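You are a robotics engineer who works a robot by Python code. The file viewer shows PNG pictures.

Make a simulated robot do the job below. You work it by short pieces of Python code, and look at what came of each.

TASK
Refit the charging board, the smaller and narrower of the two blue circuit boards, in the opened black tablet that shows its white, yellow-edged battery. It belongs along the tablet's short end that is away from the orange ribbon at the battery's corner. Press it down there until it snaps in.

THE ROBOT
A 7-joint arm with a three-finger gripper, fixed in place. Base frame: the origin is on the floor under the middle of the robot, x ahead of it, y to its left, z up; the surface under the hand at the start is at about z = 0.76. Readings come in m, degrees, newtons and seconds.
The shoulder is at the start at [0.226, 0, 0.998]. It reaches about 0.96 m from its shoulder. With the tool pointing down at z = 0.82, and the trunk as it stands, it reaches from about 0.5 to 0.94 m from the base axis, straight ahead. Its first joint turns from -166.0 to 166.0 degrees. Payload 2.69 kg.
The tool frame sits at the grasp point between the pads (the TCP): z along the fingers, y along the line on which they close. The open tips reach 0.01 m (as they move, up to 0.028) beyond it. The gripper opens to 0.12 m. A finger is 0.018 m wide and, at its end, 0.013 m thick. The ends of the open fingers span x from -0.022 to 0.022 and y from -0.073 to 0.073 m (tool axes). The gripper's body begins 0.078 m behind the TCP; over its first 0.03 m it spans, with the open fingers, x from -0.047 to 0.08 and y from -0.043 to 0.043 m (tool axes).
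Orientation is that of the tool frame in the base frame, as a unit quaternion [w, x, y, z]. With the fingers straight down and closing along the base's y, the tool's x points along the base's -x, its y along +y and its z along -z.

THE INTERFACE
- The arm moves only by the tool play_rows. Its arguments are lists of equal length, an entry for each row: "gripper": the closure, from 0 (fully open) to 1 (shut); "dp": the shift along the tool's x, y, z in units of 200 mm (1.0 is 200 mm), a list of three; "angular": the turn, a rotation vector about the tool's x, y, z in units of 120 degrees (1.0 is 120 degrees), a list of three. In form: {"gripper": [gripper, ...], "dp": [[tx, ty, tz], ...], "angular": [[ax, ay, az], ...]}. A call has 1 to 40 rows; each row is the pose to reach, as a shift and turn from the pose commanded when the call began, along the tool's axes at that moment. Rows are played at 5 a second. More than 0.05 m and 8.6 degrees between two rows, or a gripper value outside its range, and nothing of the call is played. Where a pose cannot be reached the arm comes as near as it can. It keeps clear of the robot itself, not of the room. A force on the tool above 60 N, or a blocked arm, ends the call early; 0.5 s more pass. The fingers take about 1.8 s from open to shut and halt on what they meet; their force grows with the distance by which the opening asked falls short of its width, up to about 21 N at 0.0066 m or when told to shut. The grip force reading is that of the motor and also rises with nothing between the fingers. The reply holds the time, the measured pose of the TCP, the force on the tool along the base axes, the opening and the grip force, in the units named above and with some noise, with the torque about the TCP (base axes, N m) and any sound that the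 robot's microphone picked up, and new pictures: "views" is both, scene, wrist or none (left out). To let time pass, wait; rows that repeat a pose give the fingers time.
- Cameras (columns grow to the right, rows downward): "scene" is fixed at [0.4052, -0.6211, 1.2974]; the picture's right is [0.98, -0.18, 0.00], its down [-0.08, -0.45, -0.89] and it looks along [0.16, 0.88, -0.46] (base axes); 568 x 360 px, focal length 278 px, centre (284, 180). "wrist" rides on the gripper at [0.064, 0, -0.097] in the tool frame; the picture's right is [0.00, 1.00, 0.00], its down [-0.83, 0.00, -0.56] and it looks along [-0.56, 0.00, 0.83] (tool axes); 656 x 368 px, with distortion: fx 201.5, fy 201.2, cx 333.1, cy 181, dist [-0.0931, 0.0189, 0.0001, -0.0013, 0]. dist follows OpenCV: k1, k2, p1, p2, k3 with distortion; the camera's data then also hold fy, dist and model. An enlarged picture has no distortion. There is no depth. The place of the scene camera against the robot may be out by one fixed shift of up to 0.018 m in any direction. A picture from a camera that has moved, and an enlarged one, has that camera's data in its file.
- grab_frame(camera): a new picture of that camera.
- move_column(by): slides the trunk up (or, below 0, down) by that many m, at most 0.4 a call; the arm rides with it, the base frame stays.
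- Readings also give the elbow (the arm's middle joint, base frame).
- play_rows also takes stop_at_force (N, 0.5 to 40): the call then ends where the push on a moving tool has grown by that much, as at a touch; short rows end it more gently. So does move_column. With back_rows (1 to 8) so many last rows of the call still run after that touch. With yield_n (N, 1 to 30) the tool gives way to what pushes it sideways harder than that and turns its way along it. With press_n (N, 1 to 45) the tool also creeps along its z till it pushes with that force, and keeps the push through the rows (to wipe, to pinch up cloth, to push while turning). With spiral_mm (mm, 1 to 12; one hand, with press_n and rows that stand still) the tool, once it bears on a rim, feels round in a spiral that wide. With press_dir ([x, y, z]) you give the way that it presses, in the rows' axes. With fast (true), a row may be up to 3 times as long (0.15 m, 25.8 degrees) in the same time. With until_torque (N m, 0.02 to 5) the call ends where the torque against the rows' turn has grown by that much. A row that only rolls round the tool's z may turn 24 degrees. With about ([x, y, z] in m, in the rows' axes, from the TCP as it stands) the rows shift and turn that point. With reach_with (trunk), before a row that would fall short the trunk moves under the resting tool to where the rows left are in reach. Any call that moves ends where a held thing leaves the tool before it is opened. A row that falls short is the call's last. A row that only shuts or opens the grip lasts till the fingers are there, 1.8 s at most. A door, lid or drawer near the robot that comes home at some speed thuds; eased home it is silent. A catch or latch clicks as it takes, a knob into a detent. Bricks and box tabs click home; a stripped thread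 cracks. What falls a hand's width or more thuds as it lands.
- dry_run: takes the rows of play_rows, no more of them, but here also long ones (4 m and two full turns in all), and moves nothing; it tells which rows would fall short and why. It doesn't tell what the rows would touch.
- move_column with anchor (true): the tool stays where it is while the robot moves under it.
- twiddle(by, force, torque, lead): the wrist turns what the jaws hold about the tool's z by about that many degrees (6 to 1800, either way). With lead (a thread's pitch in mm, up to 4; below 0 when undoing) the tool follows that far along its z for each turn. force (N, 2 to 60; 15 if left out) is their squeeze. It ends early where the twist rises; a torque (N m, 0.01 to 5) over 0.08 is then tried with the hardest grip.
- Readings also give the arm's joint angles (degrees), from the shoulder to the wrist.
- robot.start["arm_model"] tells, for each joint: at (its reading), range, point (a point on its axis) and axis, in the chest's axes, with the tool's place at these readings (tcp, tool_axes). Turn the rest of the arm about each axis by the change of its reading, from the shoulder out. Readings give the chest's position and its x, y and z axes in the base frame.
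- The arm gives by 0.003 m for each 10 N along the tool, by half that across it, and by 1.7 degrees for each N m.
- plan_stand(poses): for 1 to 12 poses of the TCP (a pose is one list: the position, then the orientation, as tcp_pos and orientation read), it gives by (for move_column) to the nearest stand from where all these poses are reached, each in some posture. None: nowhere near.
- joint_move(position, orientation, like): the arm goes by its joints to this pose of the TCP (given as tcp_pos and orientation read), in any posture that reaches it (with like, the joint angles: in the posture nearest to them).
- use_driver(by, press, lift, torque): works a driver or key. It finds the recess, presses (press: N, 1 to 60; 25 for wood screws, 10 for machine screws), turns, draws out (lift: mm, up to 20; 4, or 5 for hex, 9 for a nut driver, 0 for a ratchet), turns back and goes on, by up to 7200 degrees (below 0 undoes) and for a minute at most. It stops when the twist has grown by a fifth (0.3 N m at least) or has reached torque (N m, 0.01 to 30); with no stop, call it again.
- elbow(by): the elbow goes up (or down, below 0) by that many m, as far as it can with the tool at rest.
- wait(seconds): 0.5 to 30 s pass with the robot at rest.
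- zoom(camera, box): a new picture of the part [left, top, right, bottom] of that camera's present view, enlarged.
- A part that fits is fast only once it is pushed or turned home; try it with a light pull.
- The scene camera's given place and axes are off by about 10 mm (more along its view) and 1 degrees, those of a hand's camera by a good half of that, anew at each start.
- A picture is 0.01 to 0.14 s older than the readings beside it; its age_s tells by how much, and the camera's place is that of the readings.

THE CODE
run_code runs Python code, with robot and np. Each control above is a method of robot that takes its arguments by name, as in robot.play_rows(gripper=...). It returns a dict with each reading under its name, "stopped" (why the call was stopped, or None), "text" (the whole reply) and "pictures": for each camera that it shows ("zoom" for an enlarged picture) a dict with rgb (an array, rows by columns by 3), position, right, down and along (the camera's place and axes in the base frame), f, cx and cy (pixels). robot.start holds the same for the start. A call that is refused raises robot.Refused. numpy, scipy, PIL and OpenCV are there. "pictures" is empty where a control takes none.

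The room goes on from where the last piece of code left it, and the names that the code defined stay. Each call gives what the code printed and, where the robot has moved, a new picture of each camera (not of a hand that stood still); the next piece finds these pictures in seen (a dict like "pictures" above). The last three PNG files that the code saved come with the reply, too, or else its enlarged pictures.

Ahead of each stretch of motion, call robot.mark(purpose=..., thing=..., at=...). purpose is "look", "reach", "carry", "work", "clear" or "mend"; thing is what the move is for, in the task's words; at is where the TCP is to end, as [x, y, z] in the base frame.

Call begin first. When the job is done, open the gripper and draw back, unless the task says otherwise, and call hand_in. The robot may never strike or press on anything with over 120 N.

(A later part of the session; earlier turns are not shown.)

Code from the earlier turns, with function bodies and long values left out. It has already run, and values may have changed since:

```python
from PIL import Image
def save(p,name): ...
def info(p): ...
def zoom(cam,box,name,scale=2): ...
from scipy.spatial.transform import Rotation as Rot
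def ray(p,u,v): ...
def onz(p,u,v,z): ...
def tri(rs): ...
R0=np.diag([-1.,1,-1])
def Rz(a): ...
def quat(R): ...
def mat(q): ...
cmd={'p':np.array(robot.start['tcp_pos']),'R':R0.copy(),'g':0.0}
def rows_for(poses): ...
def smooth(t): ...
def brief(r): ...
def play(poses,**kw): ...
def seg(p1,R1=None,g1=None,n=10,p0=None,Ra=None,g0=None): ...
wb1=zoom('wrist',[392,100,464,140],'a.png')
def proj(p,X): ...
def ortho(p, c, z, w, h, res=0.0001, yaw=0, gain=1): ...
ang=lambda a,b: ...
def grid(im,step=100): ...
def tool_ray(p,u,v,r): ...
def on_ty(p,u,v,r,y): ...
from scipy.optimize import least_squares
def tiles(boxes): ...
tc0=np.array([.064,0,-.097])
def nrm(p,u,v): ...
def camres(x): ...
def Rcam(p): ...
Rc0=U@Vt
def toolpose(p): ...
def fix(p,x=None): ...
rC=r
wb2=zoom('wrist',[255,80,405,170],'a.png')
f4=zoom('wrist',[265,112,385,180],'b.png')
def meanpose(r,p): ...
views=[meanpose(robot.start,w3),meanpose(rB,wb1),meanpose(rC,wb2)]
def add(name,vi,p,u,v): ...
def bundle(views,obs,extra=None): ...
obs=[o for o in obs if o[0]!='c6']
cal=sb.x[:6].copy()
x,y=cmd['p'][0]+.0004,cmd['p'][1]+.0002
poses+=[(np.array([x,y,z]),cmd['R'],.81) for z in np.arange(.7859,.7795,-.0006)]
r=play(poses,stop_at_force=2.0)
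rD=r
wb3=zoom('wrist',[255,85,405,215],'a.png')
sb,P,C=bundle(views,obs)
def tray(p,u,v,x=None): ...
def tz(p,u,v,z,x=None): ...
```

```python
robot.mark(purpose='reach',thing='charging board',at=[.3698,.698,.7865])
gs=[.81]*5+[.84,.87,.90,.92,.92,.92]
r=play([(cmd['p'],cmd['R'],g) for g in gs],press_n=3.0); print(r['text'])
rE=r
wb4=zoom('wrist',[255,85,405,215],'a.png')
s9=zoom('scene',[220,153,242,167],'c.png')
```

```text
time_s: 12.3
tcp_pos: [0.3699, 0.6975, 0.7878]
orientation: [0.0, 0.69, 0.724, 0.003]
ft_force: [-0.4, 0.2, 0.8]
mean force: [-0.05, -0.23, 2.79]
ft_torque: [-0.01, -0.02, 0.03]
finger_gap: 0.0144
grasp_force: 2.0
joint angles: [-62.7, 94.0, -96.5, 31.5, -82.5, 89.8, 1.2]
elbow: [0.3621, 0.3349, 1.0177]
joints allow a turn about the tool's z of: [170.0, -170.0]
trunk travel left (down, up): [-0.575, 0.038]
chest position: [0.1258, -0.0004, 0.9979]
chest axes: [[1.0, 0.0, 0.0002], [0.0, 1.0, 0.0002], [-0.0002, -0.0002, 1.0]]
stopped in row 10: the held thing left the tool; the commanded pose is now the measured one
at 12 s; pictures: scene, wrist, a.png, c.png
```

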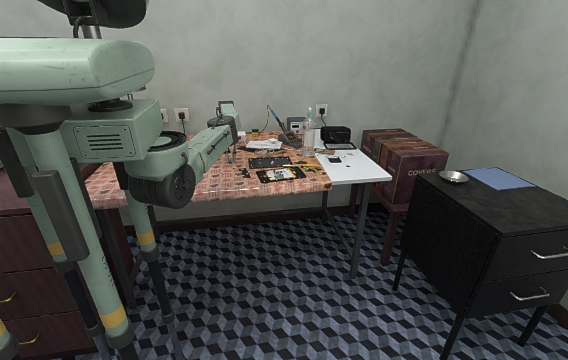

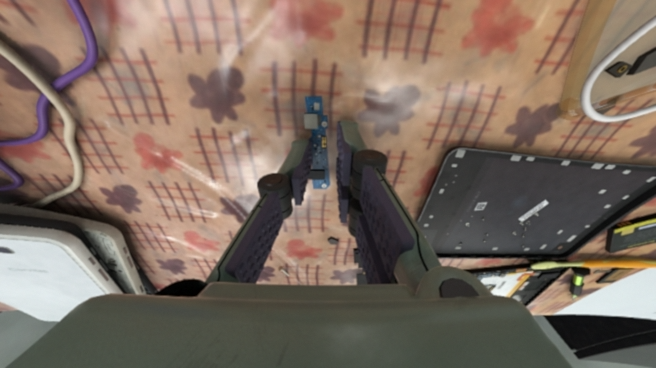

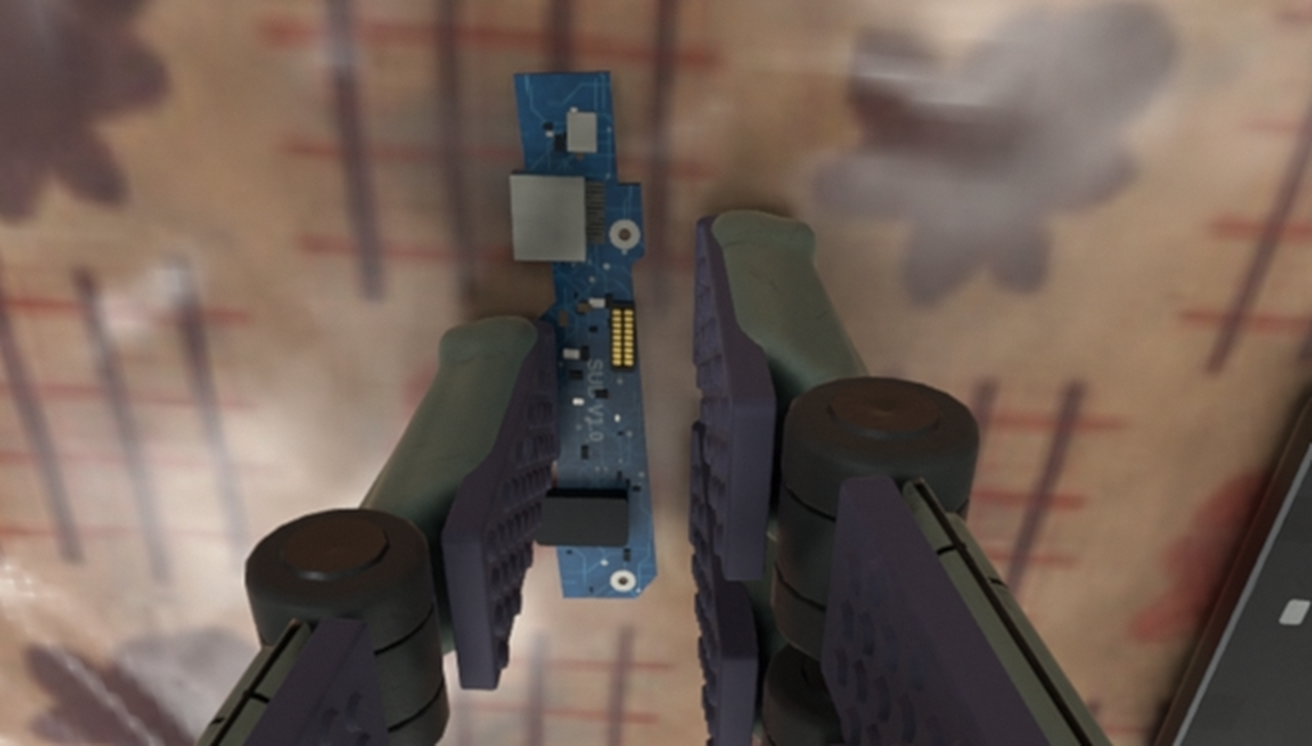

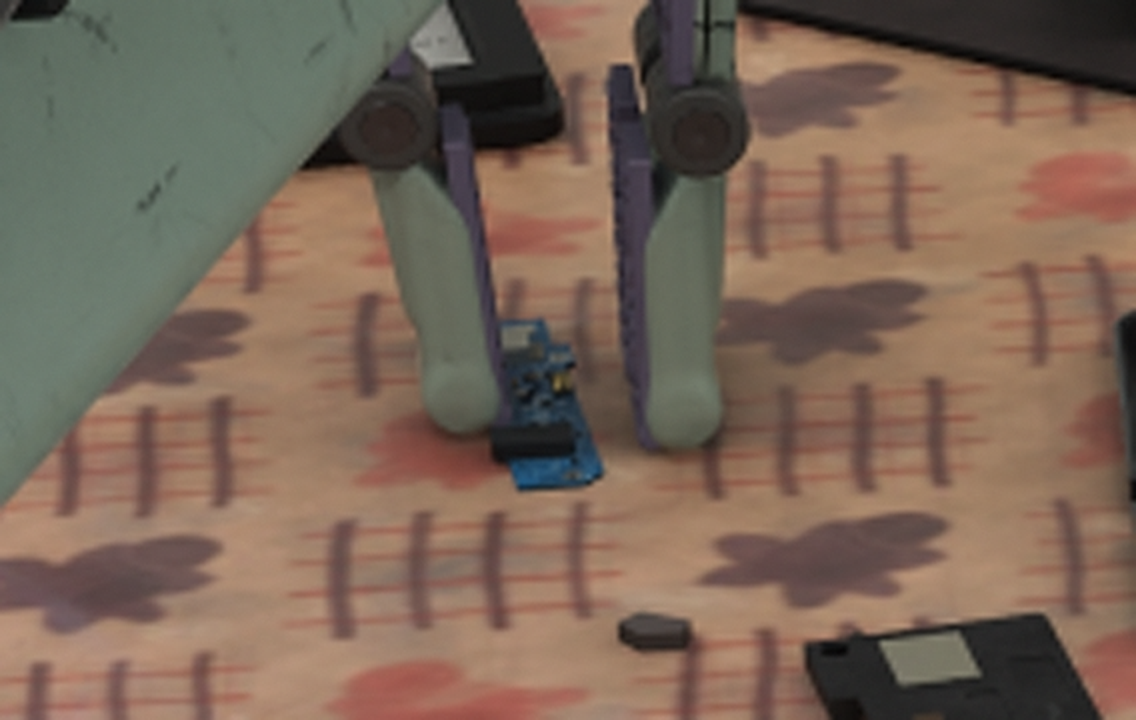

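```python
z5=zoom('wrist',[275,112,375,172],'a.png')
z6=zoom('wrist',[295,130,345,170],'b.png')
for n in 'ab':
    im=np.array(Image.open(n+'.png')).astype(float)/255
    Image.fromarray((np.clip(im*1.6,0,1)**0.8*255).astype(np.uint8)).save(n+'.png')
for a in [(553,324),(560,456),(698,218),(694,361),(692,423)]: print(a,tz(wb4,*a,.028)*1000)
for nm,a in [('h1',(623,580)),('h2',(625,234)),('c1',(563,597)),('c2',(515,74)),('c3',(610,71)),('c4',(641,183)),('c5',(539,318)),('c6',(657,577))]: print(nm,tz(wb4,*a,.028)*1000)
print(toolpose(z5))
s10=zoom('scene',[205,125,265,170],'c.png')
```

```text
(553, 324) [ 8.7529 -8.2902 28.    ]
(560, 456) [-9.2858 -8.2265 28.    ]
(698, 218) [21.7232  8.7855 28.    ]
(694, 361) [ 4.1507  8.7463 28.    ]
(692, 423) [-4.3375  8.6937 28.    ]
h1 [-28.7938  -0.3306  28.    ]
h2 [19.783   0.4658 28.    ]
c1 [-31.8012  -8.7744  28.    ]
c2 [ 36.8039 -11.0114  28.    ]
c3 [37.2277 -0.936  28.    ]
c4 [25.5695  2.315  28.    ]
c5 [ 9.4943 -9.9288 28.    ]
c6 [-28.2354   4.3848  28.    ]
(array([0.3694, 0.6982, 0.7879]), array([[-0.0492,  0.9988,  0.0004],
       [ 0.9988,  0.0492,  0.0047],
       [ 0.0046,  0.0006, -1.    ]]))
at 12 s; pictures: a.png, b.png, c.png
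```

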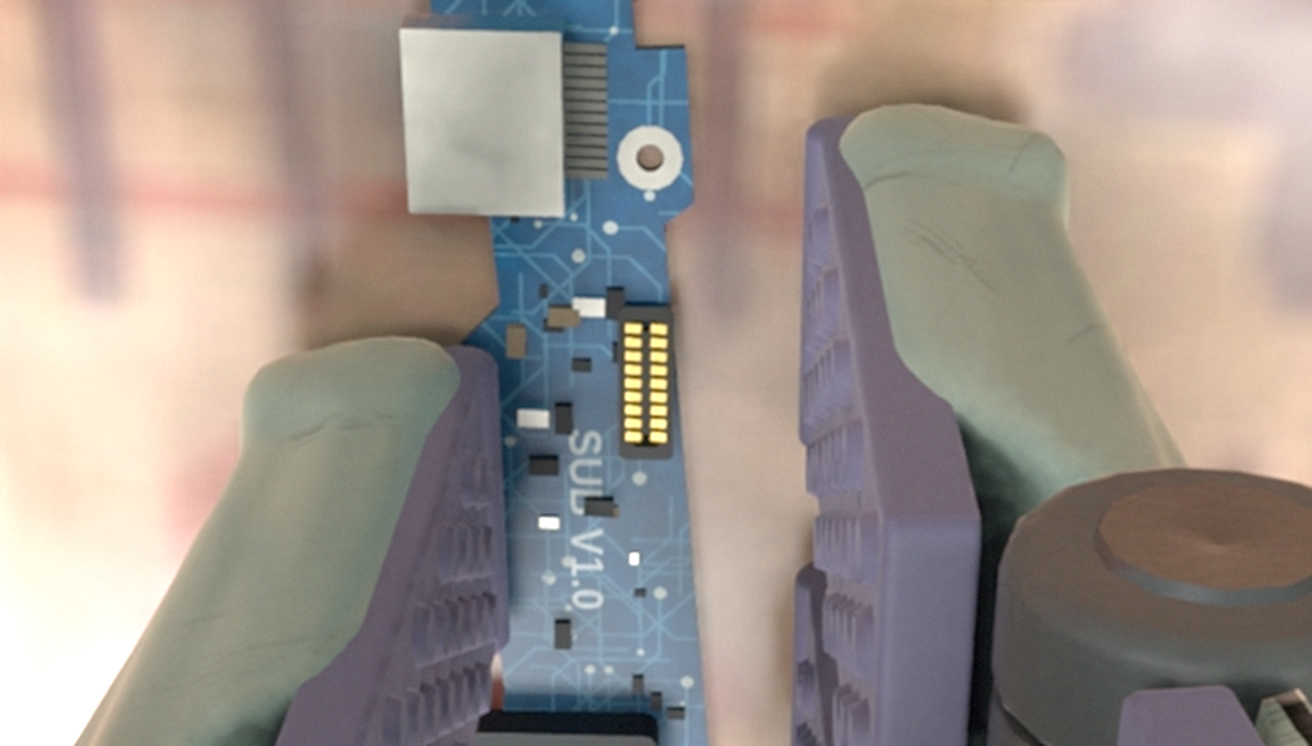

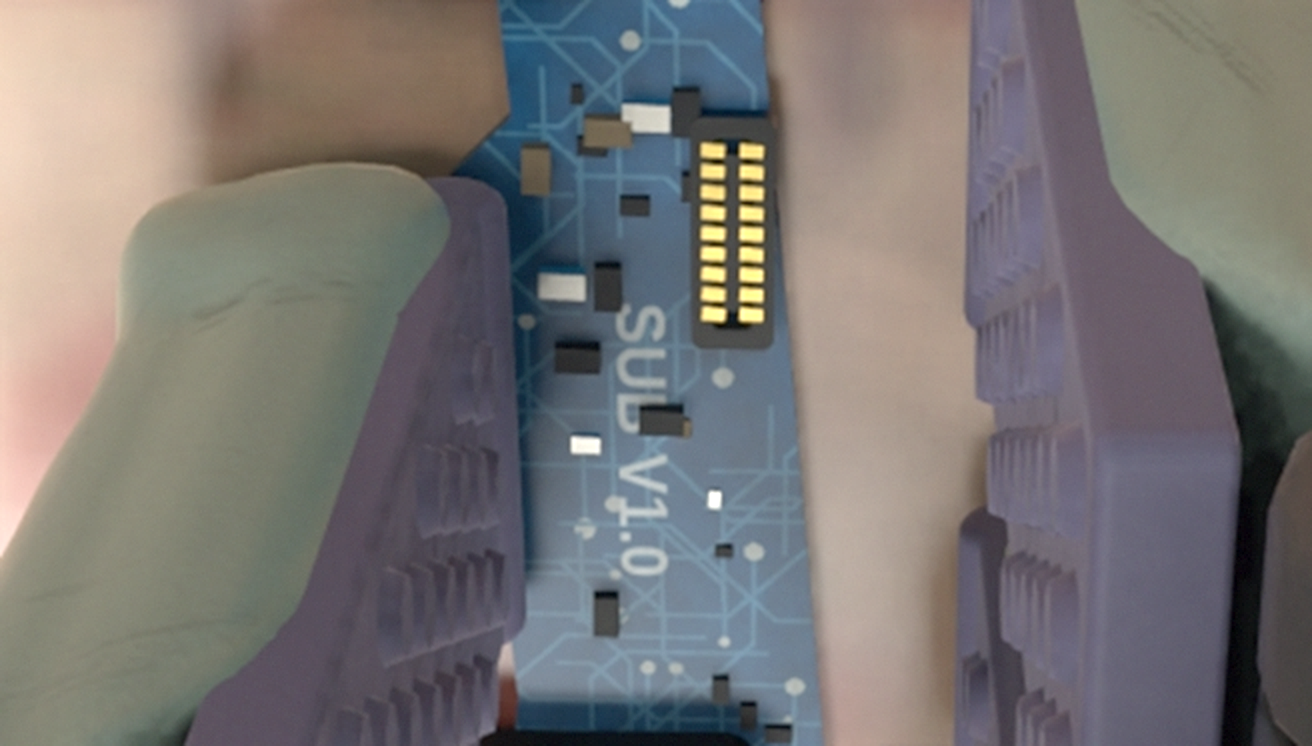

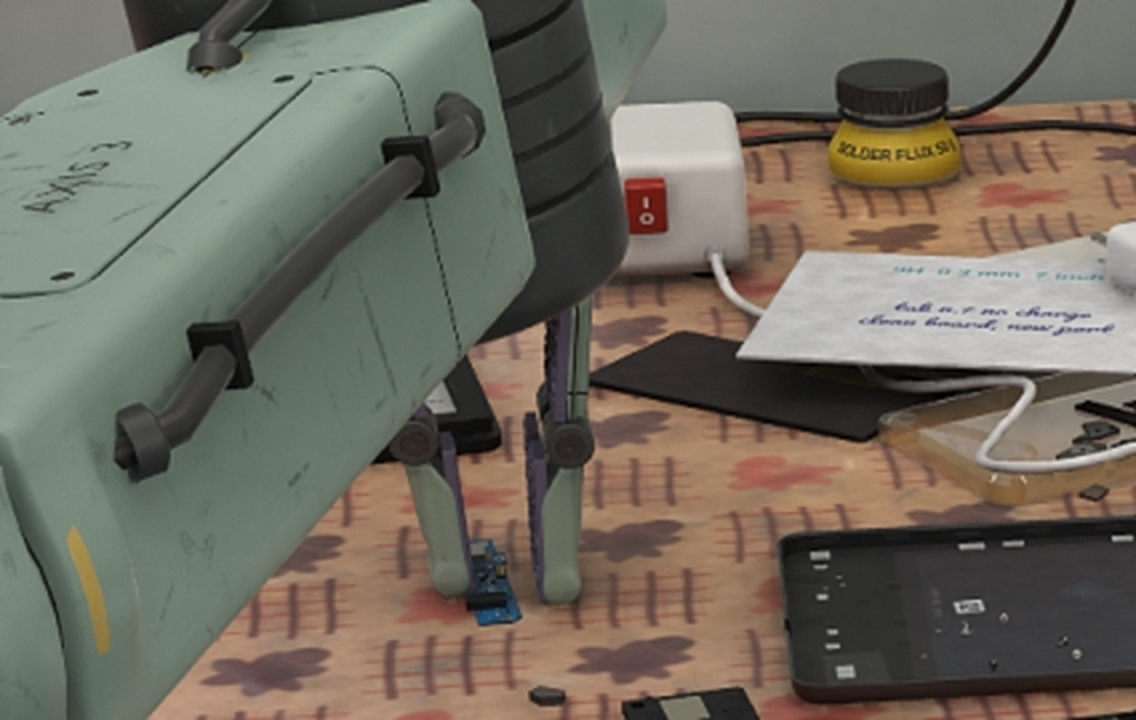

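```python
for nm,a,b,c in [('jack in/far',(312,457),(655,639),(648,546)),('usb out/near',(1053,279),(544,181),(547,174)),('usb out/far',(919,277),(544,281),(546,259)),('usb in/near',(1018,396),(629,184),(621,178)),('usb in/far',(884,395),(625,284),(618,262))]:
    rs=[]
    for vi,p,q in [(1,wb1,a),(2,wb2,b),(3,wb3,c)]:
        d=C[vi][1]@np.r_[nrm(p,q[0]/2,q[1]/2),1]; rs.append((C[vi][0],d/np.linalg.norm(d)))
    X,e=tri(rs); print(nm,(X-(P['h1']+P['h2'])/2)*1000,np.array(e)*1000)
for zt in (28,29,30):
    H1=tz(wb3,640,581,zt/1000);H2=tz(wb3,657,236,zt/1000); ex=(H2-H1)/np.linalg.norm(H2-H1); ey=np.array([-ex[1],ex[0],0]); M=(H1+H2)/2
    print(zt,np.linalg.norm(H2-H1))
    for nm,a,h in [('jack out',(555,517),2.4),('jack in',(649,520),2.4),('jack near',(600,495),2.4),('jack far',(600,545),2.4),('conn in',(665,340),1),('usb out',(546,215),2.6),('c2',(555,72),0),('c1',(580,596),0),('c6',(674,578),0)]:
        X=tz(wb3,*a,(zt-h)/1000)-M; print('  ',nm,round(X@ex*1000,2),round(X@ey*1000,2))
```

```text
jack in/far [  0.7797 -16.8314   2.8482] [0.1003 0.1029 0.0175]
usb out/near [-12.5087  31.9648   3.0666] [0.0209 0.0656 0.0469]
usb out/far [-12.531   22.4623   3.2364] [0.0211 0.1356 0.1185]
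usb in/near [-4.3555 32.1756  3.3264] [0.0763 0.0896 0.1293]
usb in/far [-4.3487 22.6476  3.3123] [0.0315 0.1223 0.1193]
28 0.04857980388655938
   jack out -12.91 -11.56
   jack in -12.71 0.77
   jack near -9.23 -5.74
   jack far -17.0 -5.58
   conn in 12.04 1.57
   usb out 26.82 -12.46
   c2 41.26 -11.64
   c1 -27.32 -8.29
   c6 -23.53 4.69
29 0.048962006603828385
   jack out -13.03 -11.65
   jack in -12.82 0.77
   jack near -9.32 -5.78
   jack far -17.14 -5.62
   conn in 12.13 1.58
   usb out 27.02 -12.56
   c2 41.59 -11.74
   c1 -27.53 -8.36
   c6 -23.71 4.72
30 0.049344209321097385
   jack out -13.14 -11.74
   jack in -12.93 0.78
   jack near -9.4 -5.83
   jack far -17.29 -5.67
   conn in 12.22 1.59
   usb out 27.23 -12.66
   c2 41.91 -11.83
   c1 -27.75 -8.42
   c6 -23.9 4.76
at 12 s; pictures: none, as the robot has not moved
```

```python
yaw_now=np.degrees(np.arctan2(-cmd['R'][0,0],cmd['R'][1,0])); print(yaw_now,cmd)
Rl=Rz(-90+yaw_now)@R0; Rn=Rz(-90+yaw_now-0.94)@R0
p0=cmd['p'].copy()
loc=[(0,0,-1.5),(0,-1,-3.5),(-2,-3.5,-4.5),(-6,-5.5,-4.5),(-9.5,-5.5,-3.5),(-11.1,-5.5,-1.6),(-11.1,-5.5,-0.5)]
rv=Rot.from_matrix(cmd['R'].T@Rn).as_rotvec()
poses=[(p0+Rl@np.array(l)/1000,cmd['R']@Rot.from_rotvec(rv*min(1,i/4)).as_matrix(),.845) for i,l in enumerate(loc)]
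robot.mark(purpose='mend',thing='charging board',at=poses[-1][0].tolist())
r=play(poses); print(r['text'])
wb5=zoom('wrist',[255,85,405,215],'a.png')
s11=zoom('scene',[220,153,242,167],'c.png')
```

```text
2.7553680986935616 {'p': array([0.3699, 0.6975, 0.7878]), 'R': array([[-0.0481,  0.9988,  0.0041],
       [ 0.9988,  0.0481,  0.0043],
       [ 0.0041,  0.0043, -1.    ]]), 'g': 0.92}
time_s: 14.1
tcp_pos: [0.3659, 0.6865, 0.7882]
orientation: [-0.002, 0.696, 0.718, -0.004]
ft_force: [0.4, -0.6, 0.9]
ft_torque: [0.06, -0.06, -0.01]
finger_gap: 0.0185
grasp_force: 0.1
joint angles: [-59.0, 94.4, -96.2, 38.9, -82.1, 89.7, 5.8]
elbow: [0.3801, 0.3264, 1.0221]
joints allow a turn about the tool's z of: [160.0, -170.0]
trunk travel left (down, up): [-0.575, 0.038]
chest position: [0.1259, -0.0003, 0.9979]
chest axes: [[1.0, 0.0, 0.0], [0.0, 1.0, 0.0], [0.0, 0.0, 1.0]]
at 14 s; pictures: scene, wrist, a.png, c.png
```

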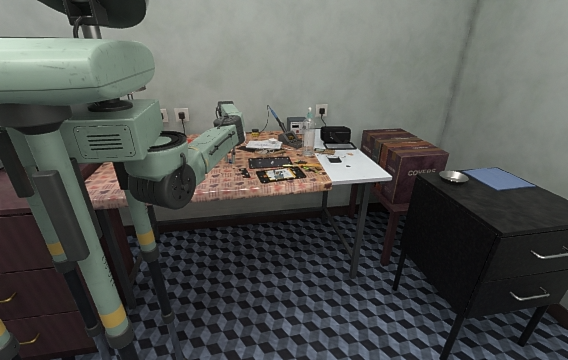

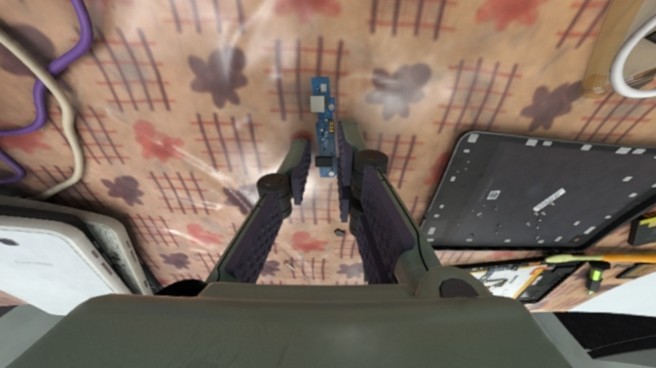

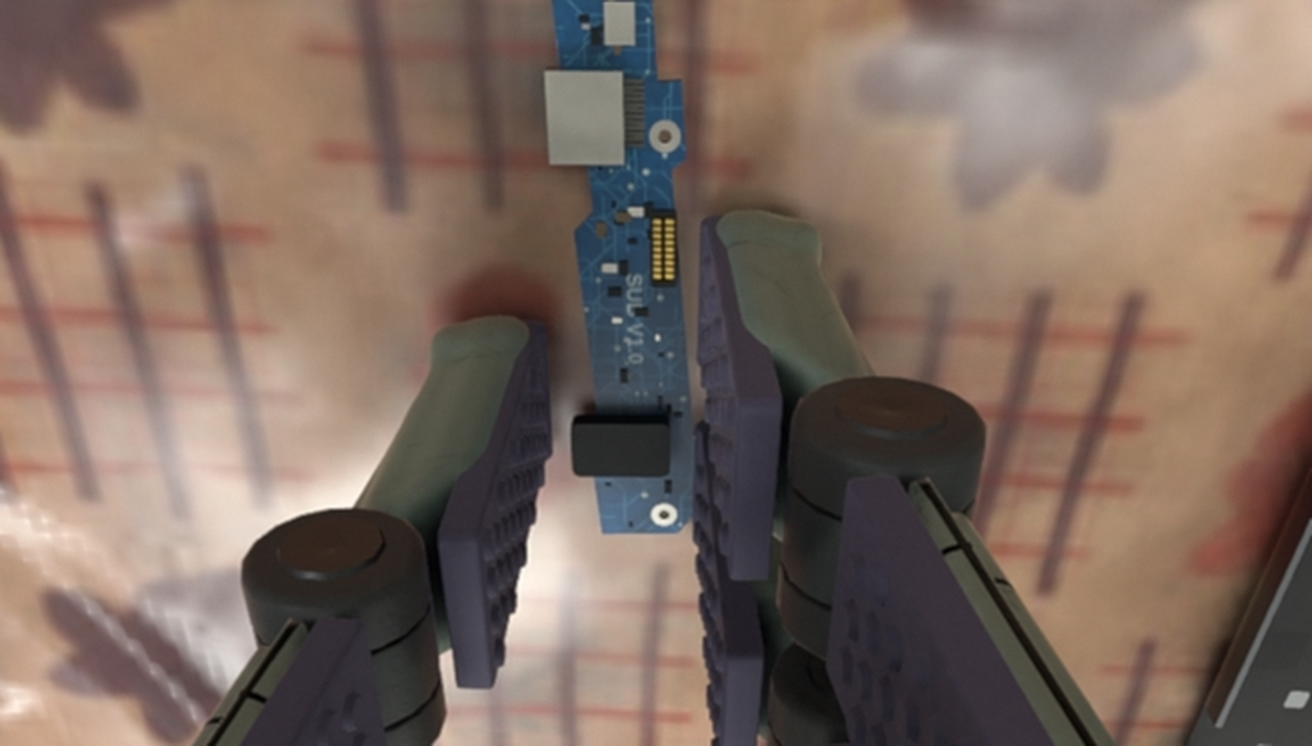

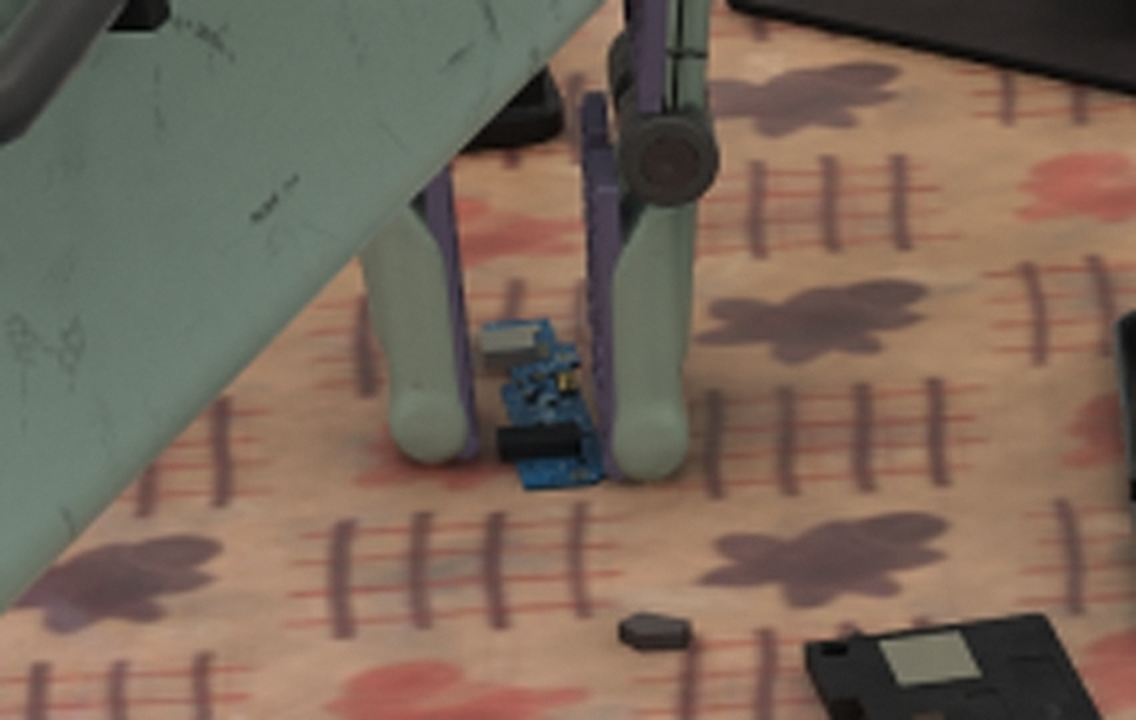

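```python
robot.mark(purpose='reach',thing='charging board',at=cmd['p'].tolist())
r=play([(cmd['p'],cmd['R'],.915)]*2); print(r['text'])
wb6=zoom('wrist',[255,70,405,200],'a.png')
z6=zoom('wrist',[300,145,350,185],'b.png')
im=np.array(Image.open('b.png')).astype(float)/255
Image.fromarray((np.clip(im*1.6,0,1)**0.8*255).astype(np.uint8)).save('b.png')
s11=zoom('scene',[220,153,242,167],'c.png')
```

```text
time_s: 15.1
tcp_pos: [0.3657, 0.6864, 0.7883]
orientation: [-0.002, 0.696, 0.718, -0.004]
ft_force: [-0.4, 0.7, 2.5]
mean force: [0.21, -0.19, 0.84]
ft_torque: [-0.05, -0.01, 0.0]
finger_gap: 0.014
grasp_force: 11.1
joint angles: [-59.0, 94.4, -96.2, 38.8, -82.1, 89.8, 5.8]
elbow: [0.3801, 0.3264, 1.0221]
joints allow a turn about the tool's z of: [160.0, -170.0]
trunk travel left (down, up): [-0.575, 0.038]
chest position: [0.1258, -0.0004, 0.998]
chest axes: [[1.0, 0.0, 0.0001], [0.0, 1.0, 0.0001], [-0.0001, -0.0001, 1.0]]
at 15 s; pictures: scene, wrist, a.png, b.png, c.png
```

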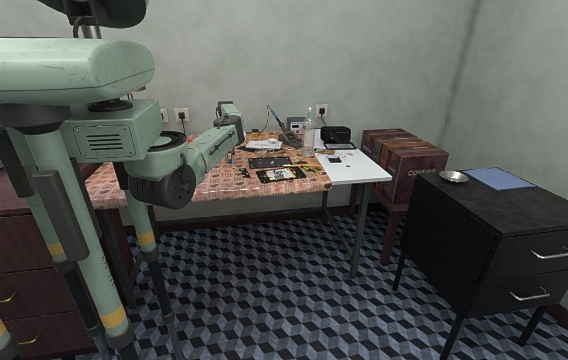

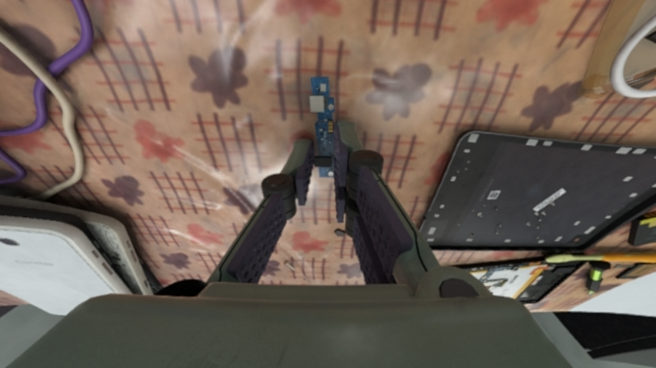

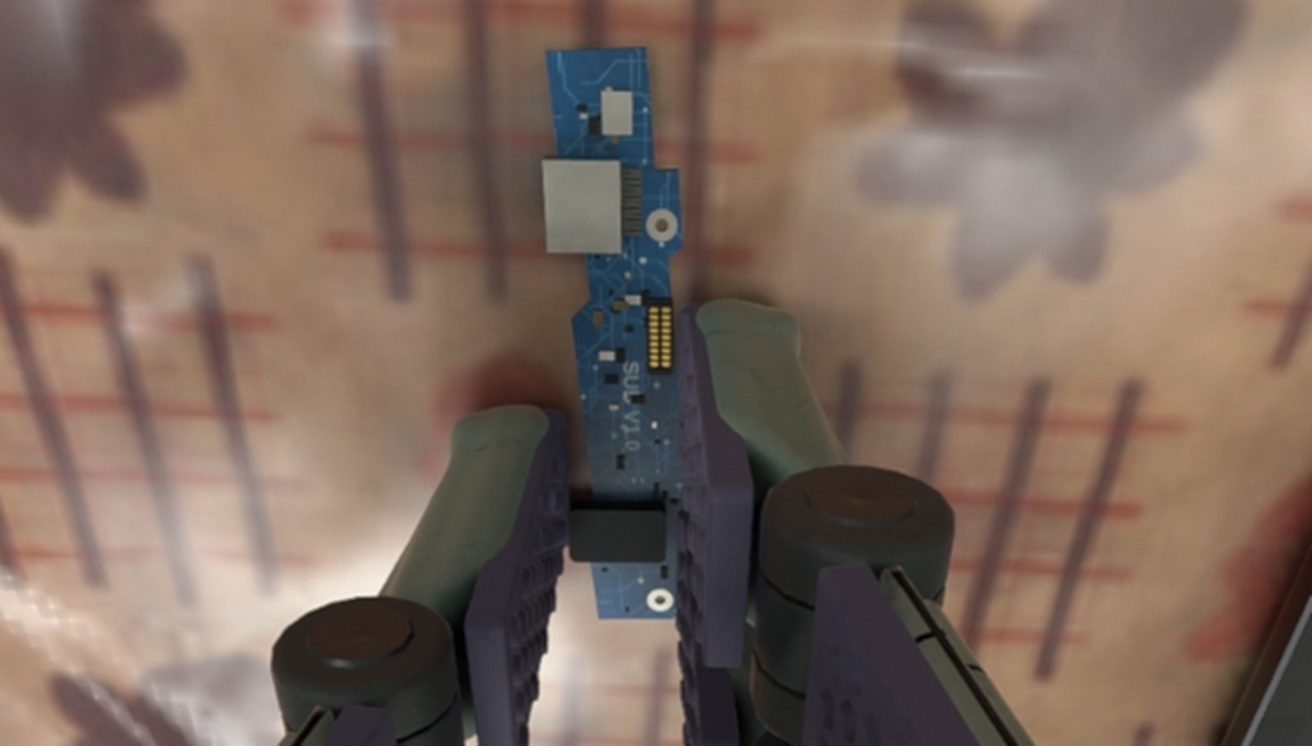

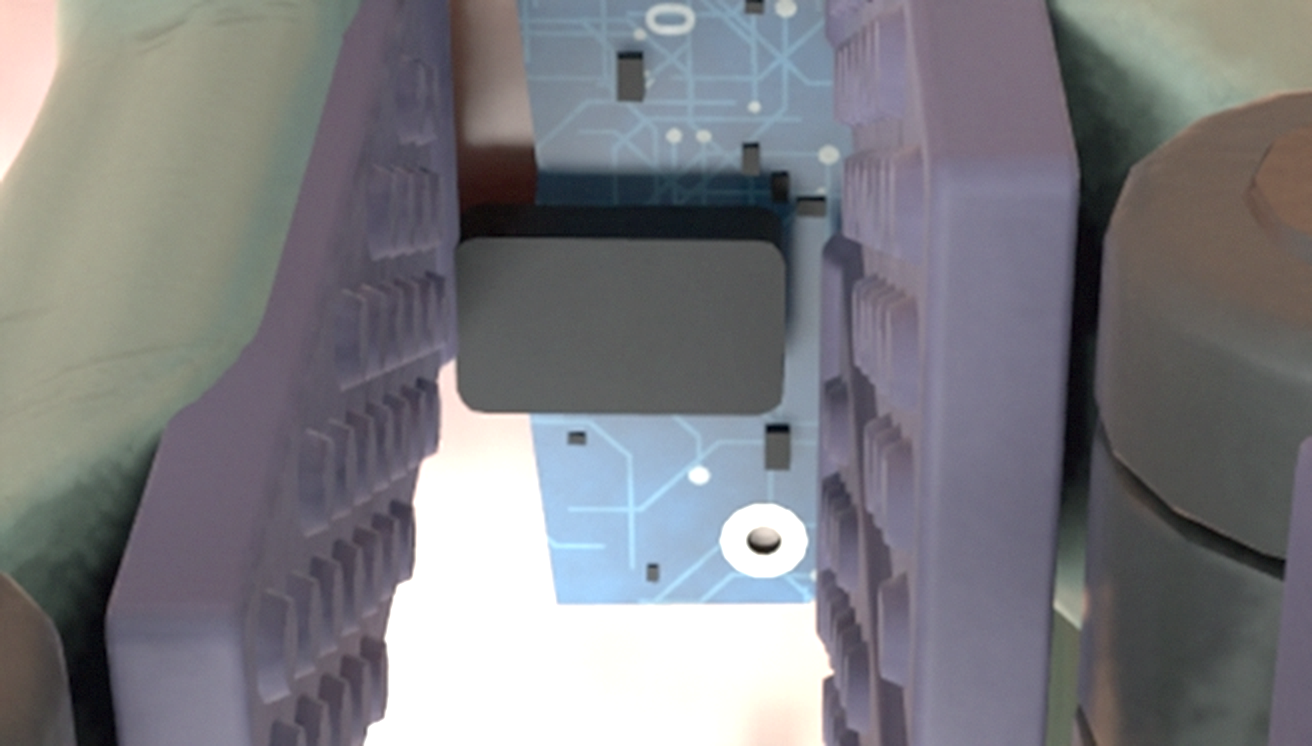

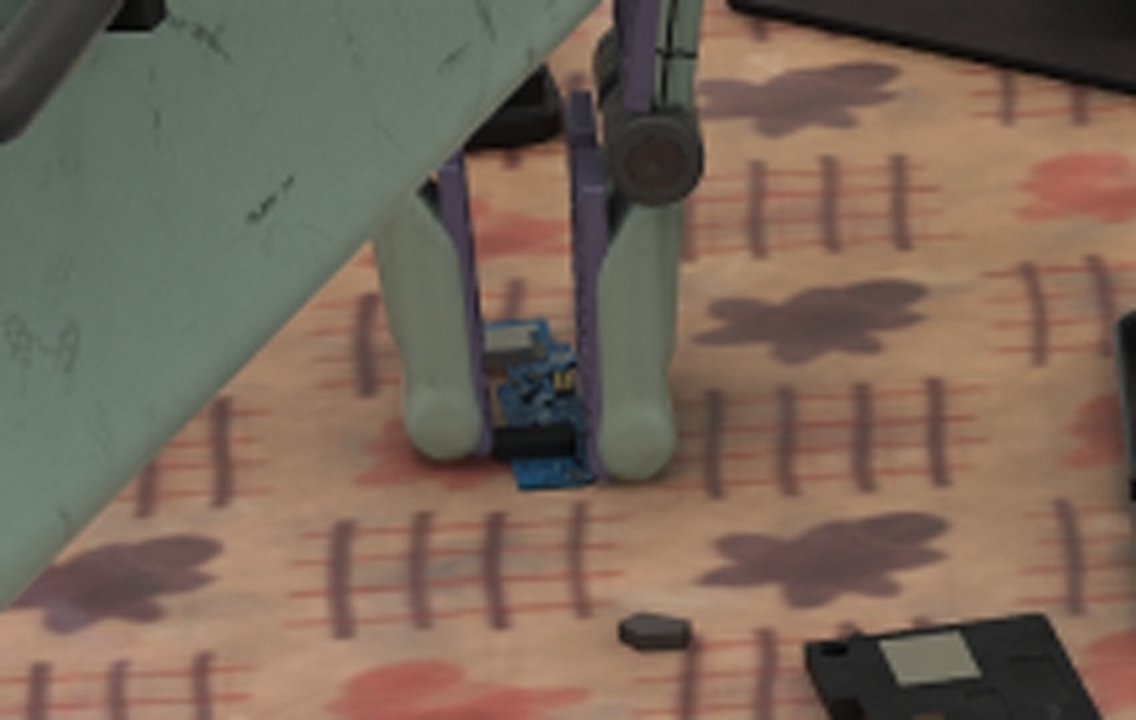

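```python
p1=cmd['p']+[0,0,.008]
robot.mark(purpose='carry',thing='charging board',at=p1.tolist())
r=play(seg(p1,n=5)); print(r['text'])
wb7=zoom('wrist',[255,70,405,200],'a.png')
z7=zoom('wrist',[300,145,350,185],'b.png')
im=np.array(Image.open('b.png')).astype(float)/255
Image.fromarray((np.clip(im*1.6,0,1)**0.8*255).astype(np.uint8)).save('b.png')
s11=zoom('scene',[220,153,242,167],'c.png')
```

```text
time_s: 16.3
tcp_pos: [0.3671, 0.6855, 0.7959]
orientation: [-0.002, 0.696, 0.718, -0.004]
ft_force: [-0.1, -0.2, 0.4]
ft_torque: [-0.01, 0.0, 0.0]
finger_gap: 0.0134
grasp_force: 8.6
joint angles: [-58.9, 95.0, -96.0, 38.9, -81.9, 90.3, 5.8]
elbow: [0.3861, 0.3289, 1.0245]
joints allow a turn about the tool's z of: [160.0, -170.0]
trunk travel left (down, up): [-0.575, 0.038]
chest position: [0.1259, -0.0003, 0.9979]
chest axes: [[1.0, 0.0, 0.0], [0.0, 1.0, 0.0], [0.0, 0.0, 1.0]]
at 16 s; pictures: scene, wrist, a.png, b.png, c.png
```

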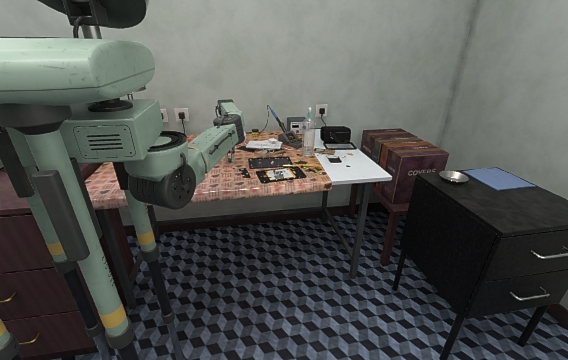

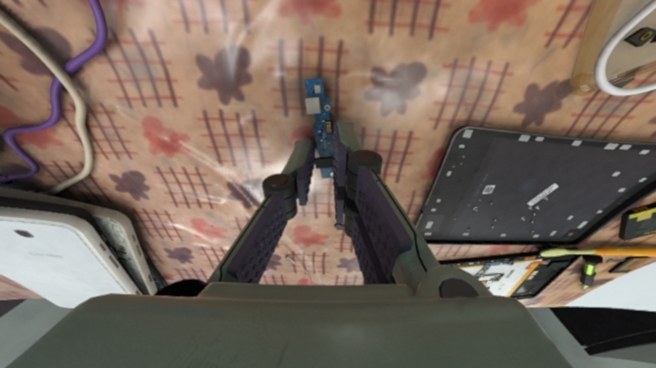

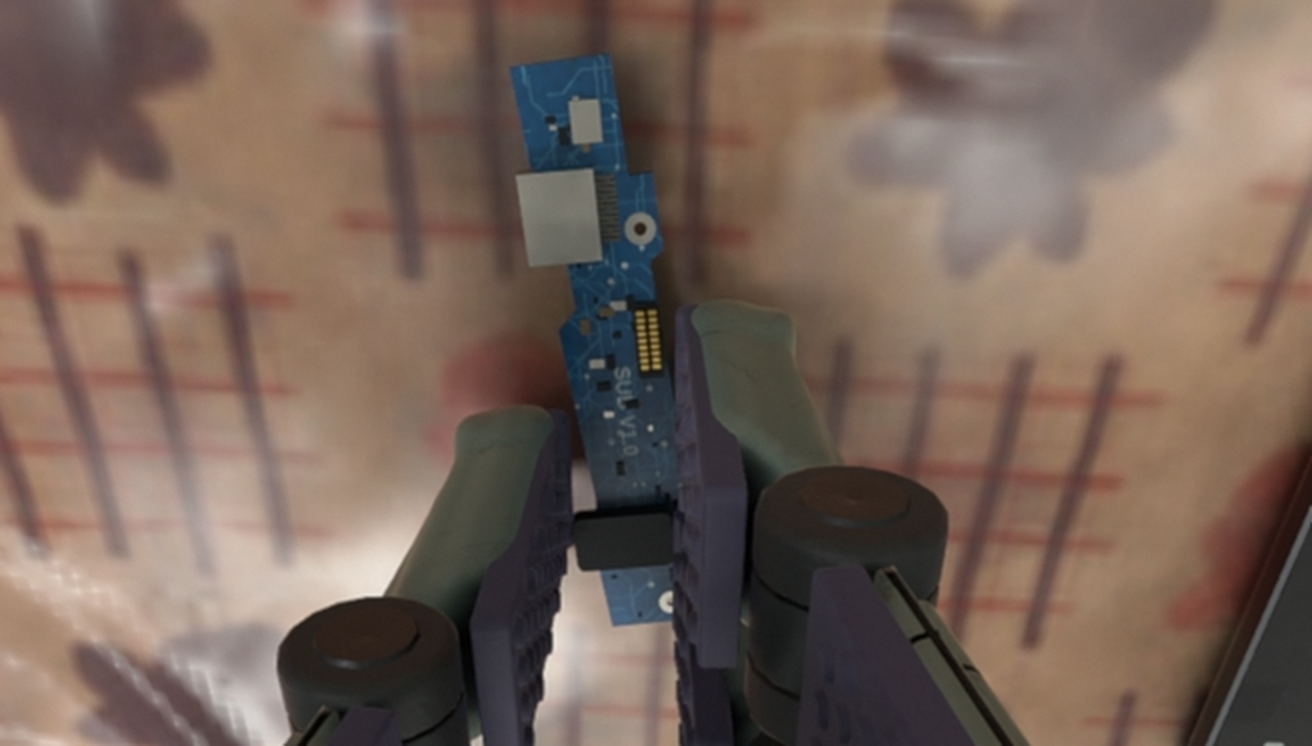

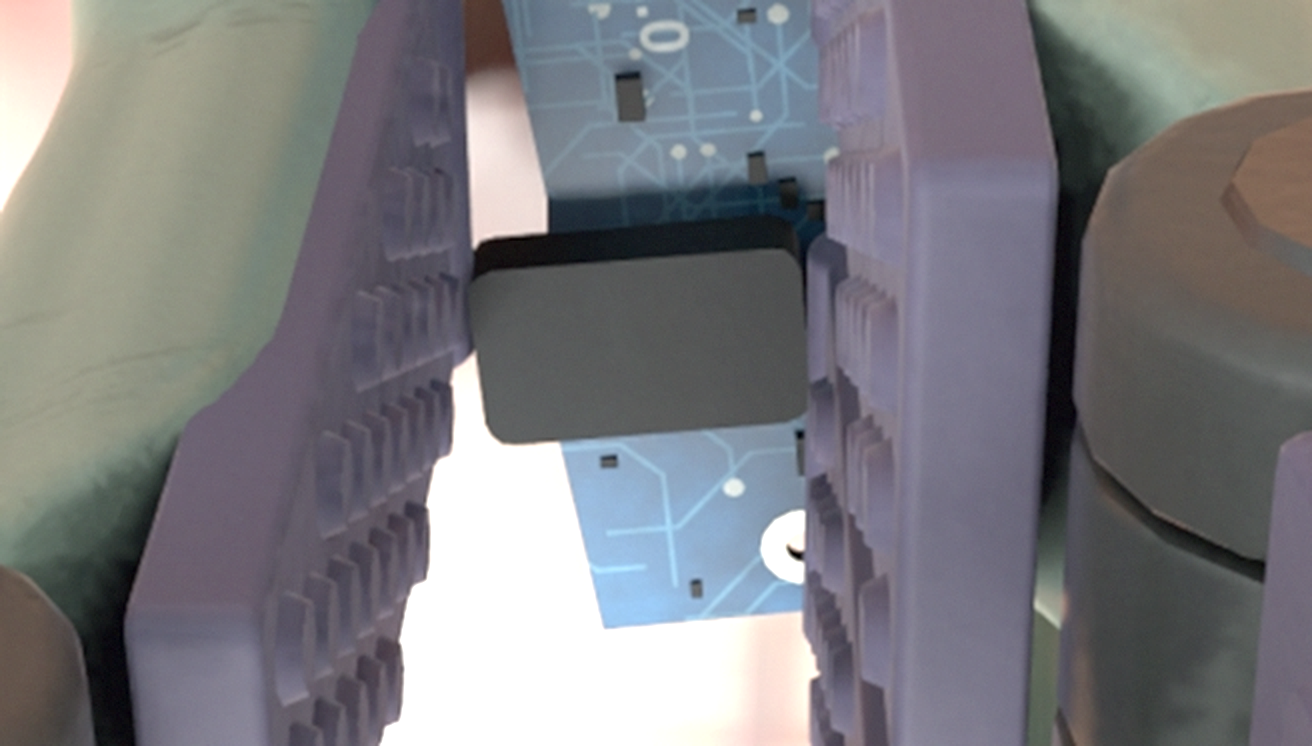

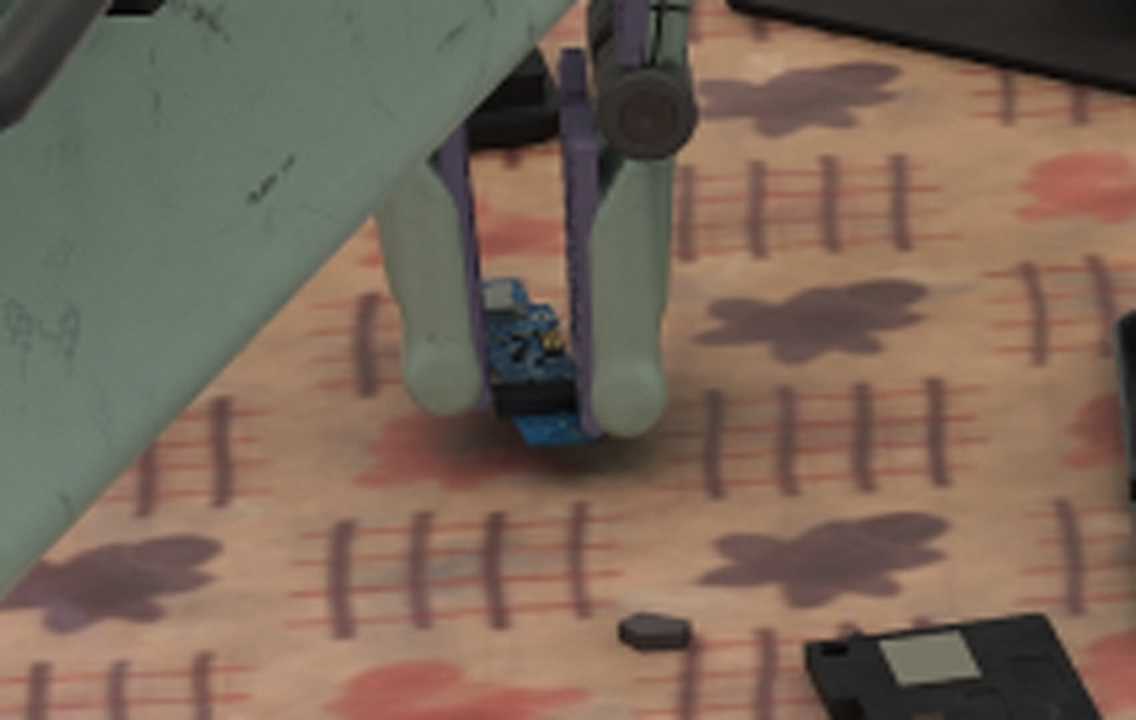

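```python
zt=.0295
H1=tz(wb3,640,581,zt);H2=tz(wb3,657,236,zt); ex=(H2-H1)/np.linalg.norm(H2-H1); ey=np.array([-ex[1],ex[0],0]); M=(H1+H2)/2
Rb=np.array([ex,ey,[0,0,1]]).T
model={nm:Rb.T@(tz(wb3,*a,zt-h/1000)-M) for nm,a,h in [('h1',(640,581),0),('h2',(657,236),0),('c1',(580,596),0),('c2',(555,72),0),('c3',(650,73),0),('c4',(676,185),0),('c5',(567,317),0),('c6',(674,578),0),('u1',(547,174),3.2),('u2',(546,259),3.2),('u3',(621,178),3.2),('u4',(618,262),3.2)]}
print({k:v*1000 for k,v in model.items()})
def pnp(model,ob,x0=None,wt=5):
    Rc=Rot.from_rotvec(cal[3:6]).as_matrix()@Rc0; t=tc0+cal[:3]
    def res(x):
        R=Rot.from_rotvec(x[3:]).as_matrix(); o=[]
        for nm,p,a in ob:
            c=Rc.T@(R@model[nm]+x[:3]-t); o+=list((c[:2]/c[2]-nrm(p,a[0]/2,a[1]/2))/.0008)
        return np.r_[o,x[3:5]/np.radians(wt)]
    s=least_squares(res,np.array([0,0,.03,0,0,0]) if x0 is None else x0,x_scale=.001)
    print('pos',s.x[:3]*1000,'rot',np.degrees(s.x[3:]),'cost',round(s.cost,1)); return s.x
x6=pnp(model,[('h1',z6,(764,540)),('c1',z6,(557,603)),('h2',wb6,(661,225)),('c2',wb6,(547,51)),('c3',wb6,(646,47)),('c4',wb6,(679,169)),('c5',wb6,(572,319)),('u1',wb6,(542,160)),('u2',wb6,(547,252)),('u3',wb6,(620,160)),('u4',wb6,(621,253))])
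x7=pnp(model,[('c1',z7,(605,628)),('h2',wb7,(640,229)),('c2',wb7,(510,67)),('c3',wb7,(608,54)),('c4',wb7,(652,172)),('c5',wb7,(559,331)),('u1',wb7,(516,175)),('u2',wb7,(528,267)),('u3',wb7,(594,169)),('u4',wb7,(602,261))])
```

```text
{'h1': array([-24.5766,  -0.    ,   0.    ]), 'h2': array([24.5766,  0.    ,  0.    ]), 'c1': array([-27.6384,  -8.3885,   0.    ]), 'c2': array([ 41.7485, -11.7816,   0.    ]), 'c3': array([42.2174, -1.6101,  0.    ]), 'c4': array([30.5331,  1.8633,  0.    ]), 'c5': array([ 14.0637, -10.3901,   0.    ]), 'c6': array([-23.8046,   4.7413,   0.    ]), 'u1': array([ 31.8357, -12.4118,  -3.2   ]), 'u2': array([ 22.2581, -12.5839,  -3.2   ]), 'u3': array([31.855 , -4.2922, -3.2   ]), 'u4': array([22.3611, -4.3447, -3.2   ])}
pos [ 5.716   4.6317 29.3728] rot [-0.7888 -0.2527 -0.25  ] cost 3.5
pos [ 5.3889  4.2511 29.1414] rot [ 1.5184 -0.262  -4.954 ] cost 4.0
at 16 s; pictures: none, as the robot has not moved
```

```python
Mw=(P['A']+P['B'])/2; aw=ang(P['A'],P['B'])
Rt=Rz(-90+aw+np.degrees(x7[5]))@R0
pt=Mw-Rt@x7[:3]; pt[2]=.803; print(Mw,aw,pt)
p0=cmd['p'].copy(); Ra=cmd['R']; rv=Rot.from_matrix(Ra.T@Rt).as_rotvec()
c1=p0+[0,0,.03]; c2=pt+[0,0,.025]; poses=[]; N=20
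for i in range(1,N+1):
    t=smooth(i/N)*.6+.4*i/N
    poses.append(((1-t)**3*p0+3*t*(1-t)**2*c1+3*t*t*(1-t)*c2+t**3*pt,Ra@Rot.from_rotvec(rv*t).as_matrix(),.915))
robot.mark(purpose='carry',thing='charging board',at=pt.tolist())
r=play(poses); print(r['text']); rF=r
def bright(n,g=2.0):
    im=np.array(Image.open(n)).astype(float)/255
    Image.fromarray((np.clip(im*g,0,1)**0.8*255).astype(np.uint8)).save(n)
wb8=zoom('wrist',[255,60,405,200],'a.png'); bright('a.png',1.5)
z8=zoom('wrist',[285,70,365,135],'b.png'); bright('b.png',1.5)
s12=zoom('scene',[248,163,282,186],'c.png')
```

```text
[0.5018 0.4732 0.7603] 6.944565713792766 [0.4978 0.4677 0.803 ]
time_s: 20.7
tcp_pos: [0.4998, 0.4684, 0.8025]
orientation: [0.0, 0.696, 0.718, -0.003]
ft_force: [-0.1, 0.4, 0.2]
ft_torque: [-0.03, 0.01, 0.04]
finger_gap: 0.0134
grasp_force: 8.9
joint angles: [-12.9, 99.2, -92.8, 93.2, -80.5, 86.9, 13.8]
elbow: [0.5649, 0.1129, 1.0557]
joints allow a turn about the tool's z of: [160.0, -180.0]
trunk travel left (down, up): [-0.575, 0.038]
chest position: [0.1259, -0.0003, 0.9979]
chest axes: [[1.0, 0.0, 0.0], [0.0, 1.0, 0.0], [0.0, 0.0, 1.0]]
at 21 s; pictures: scene, wrist, a.png, b.png, c.png
```

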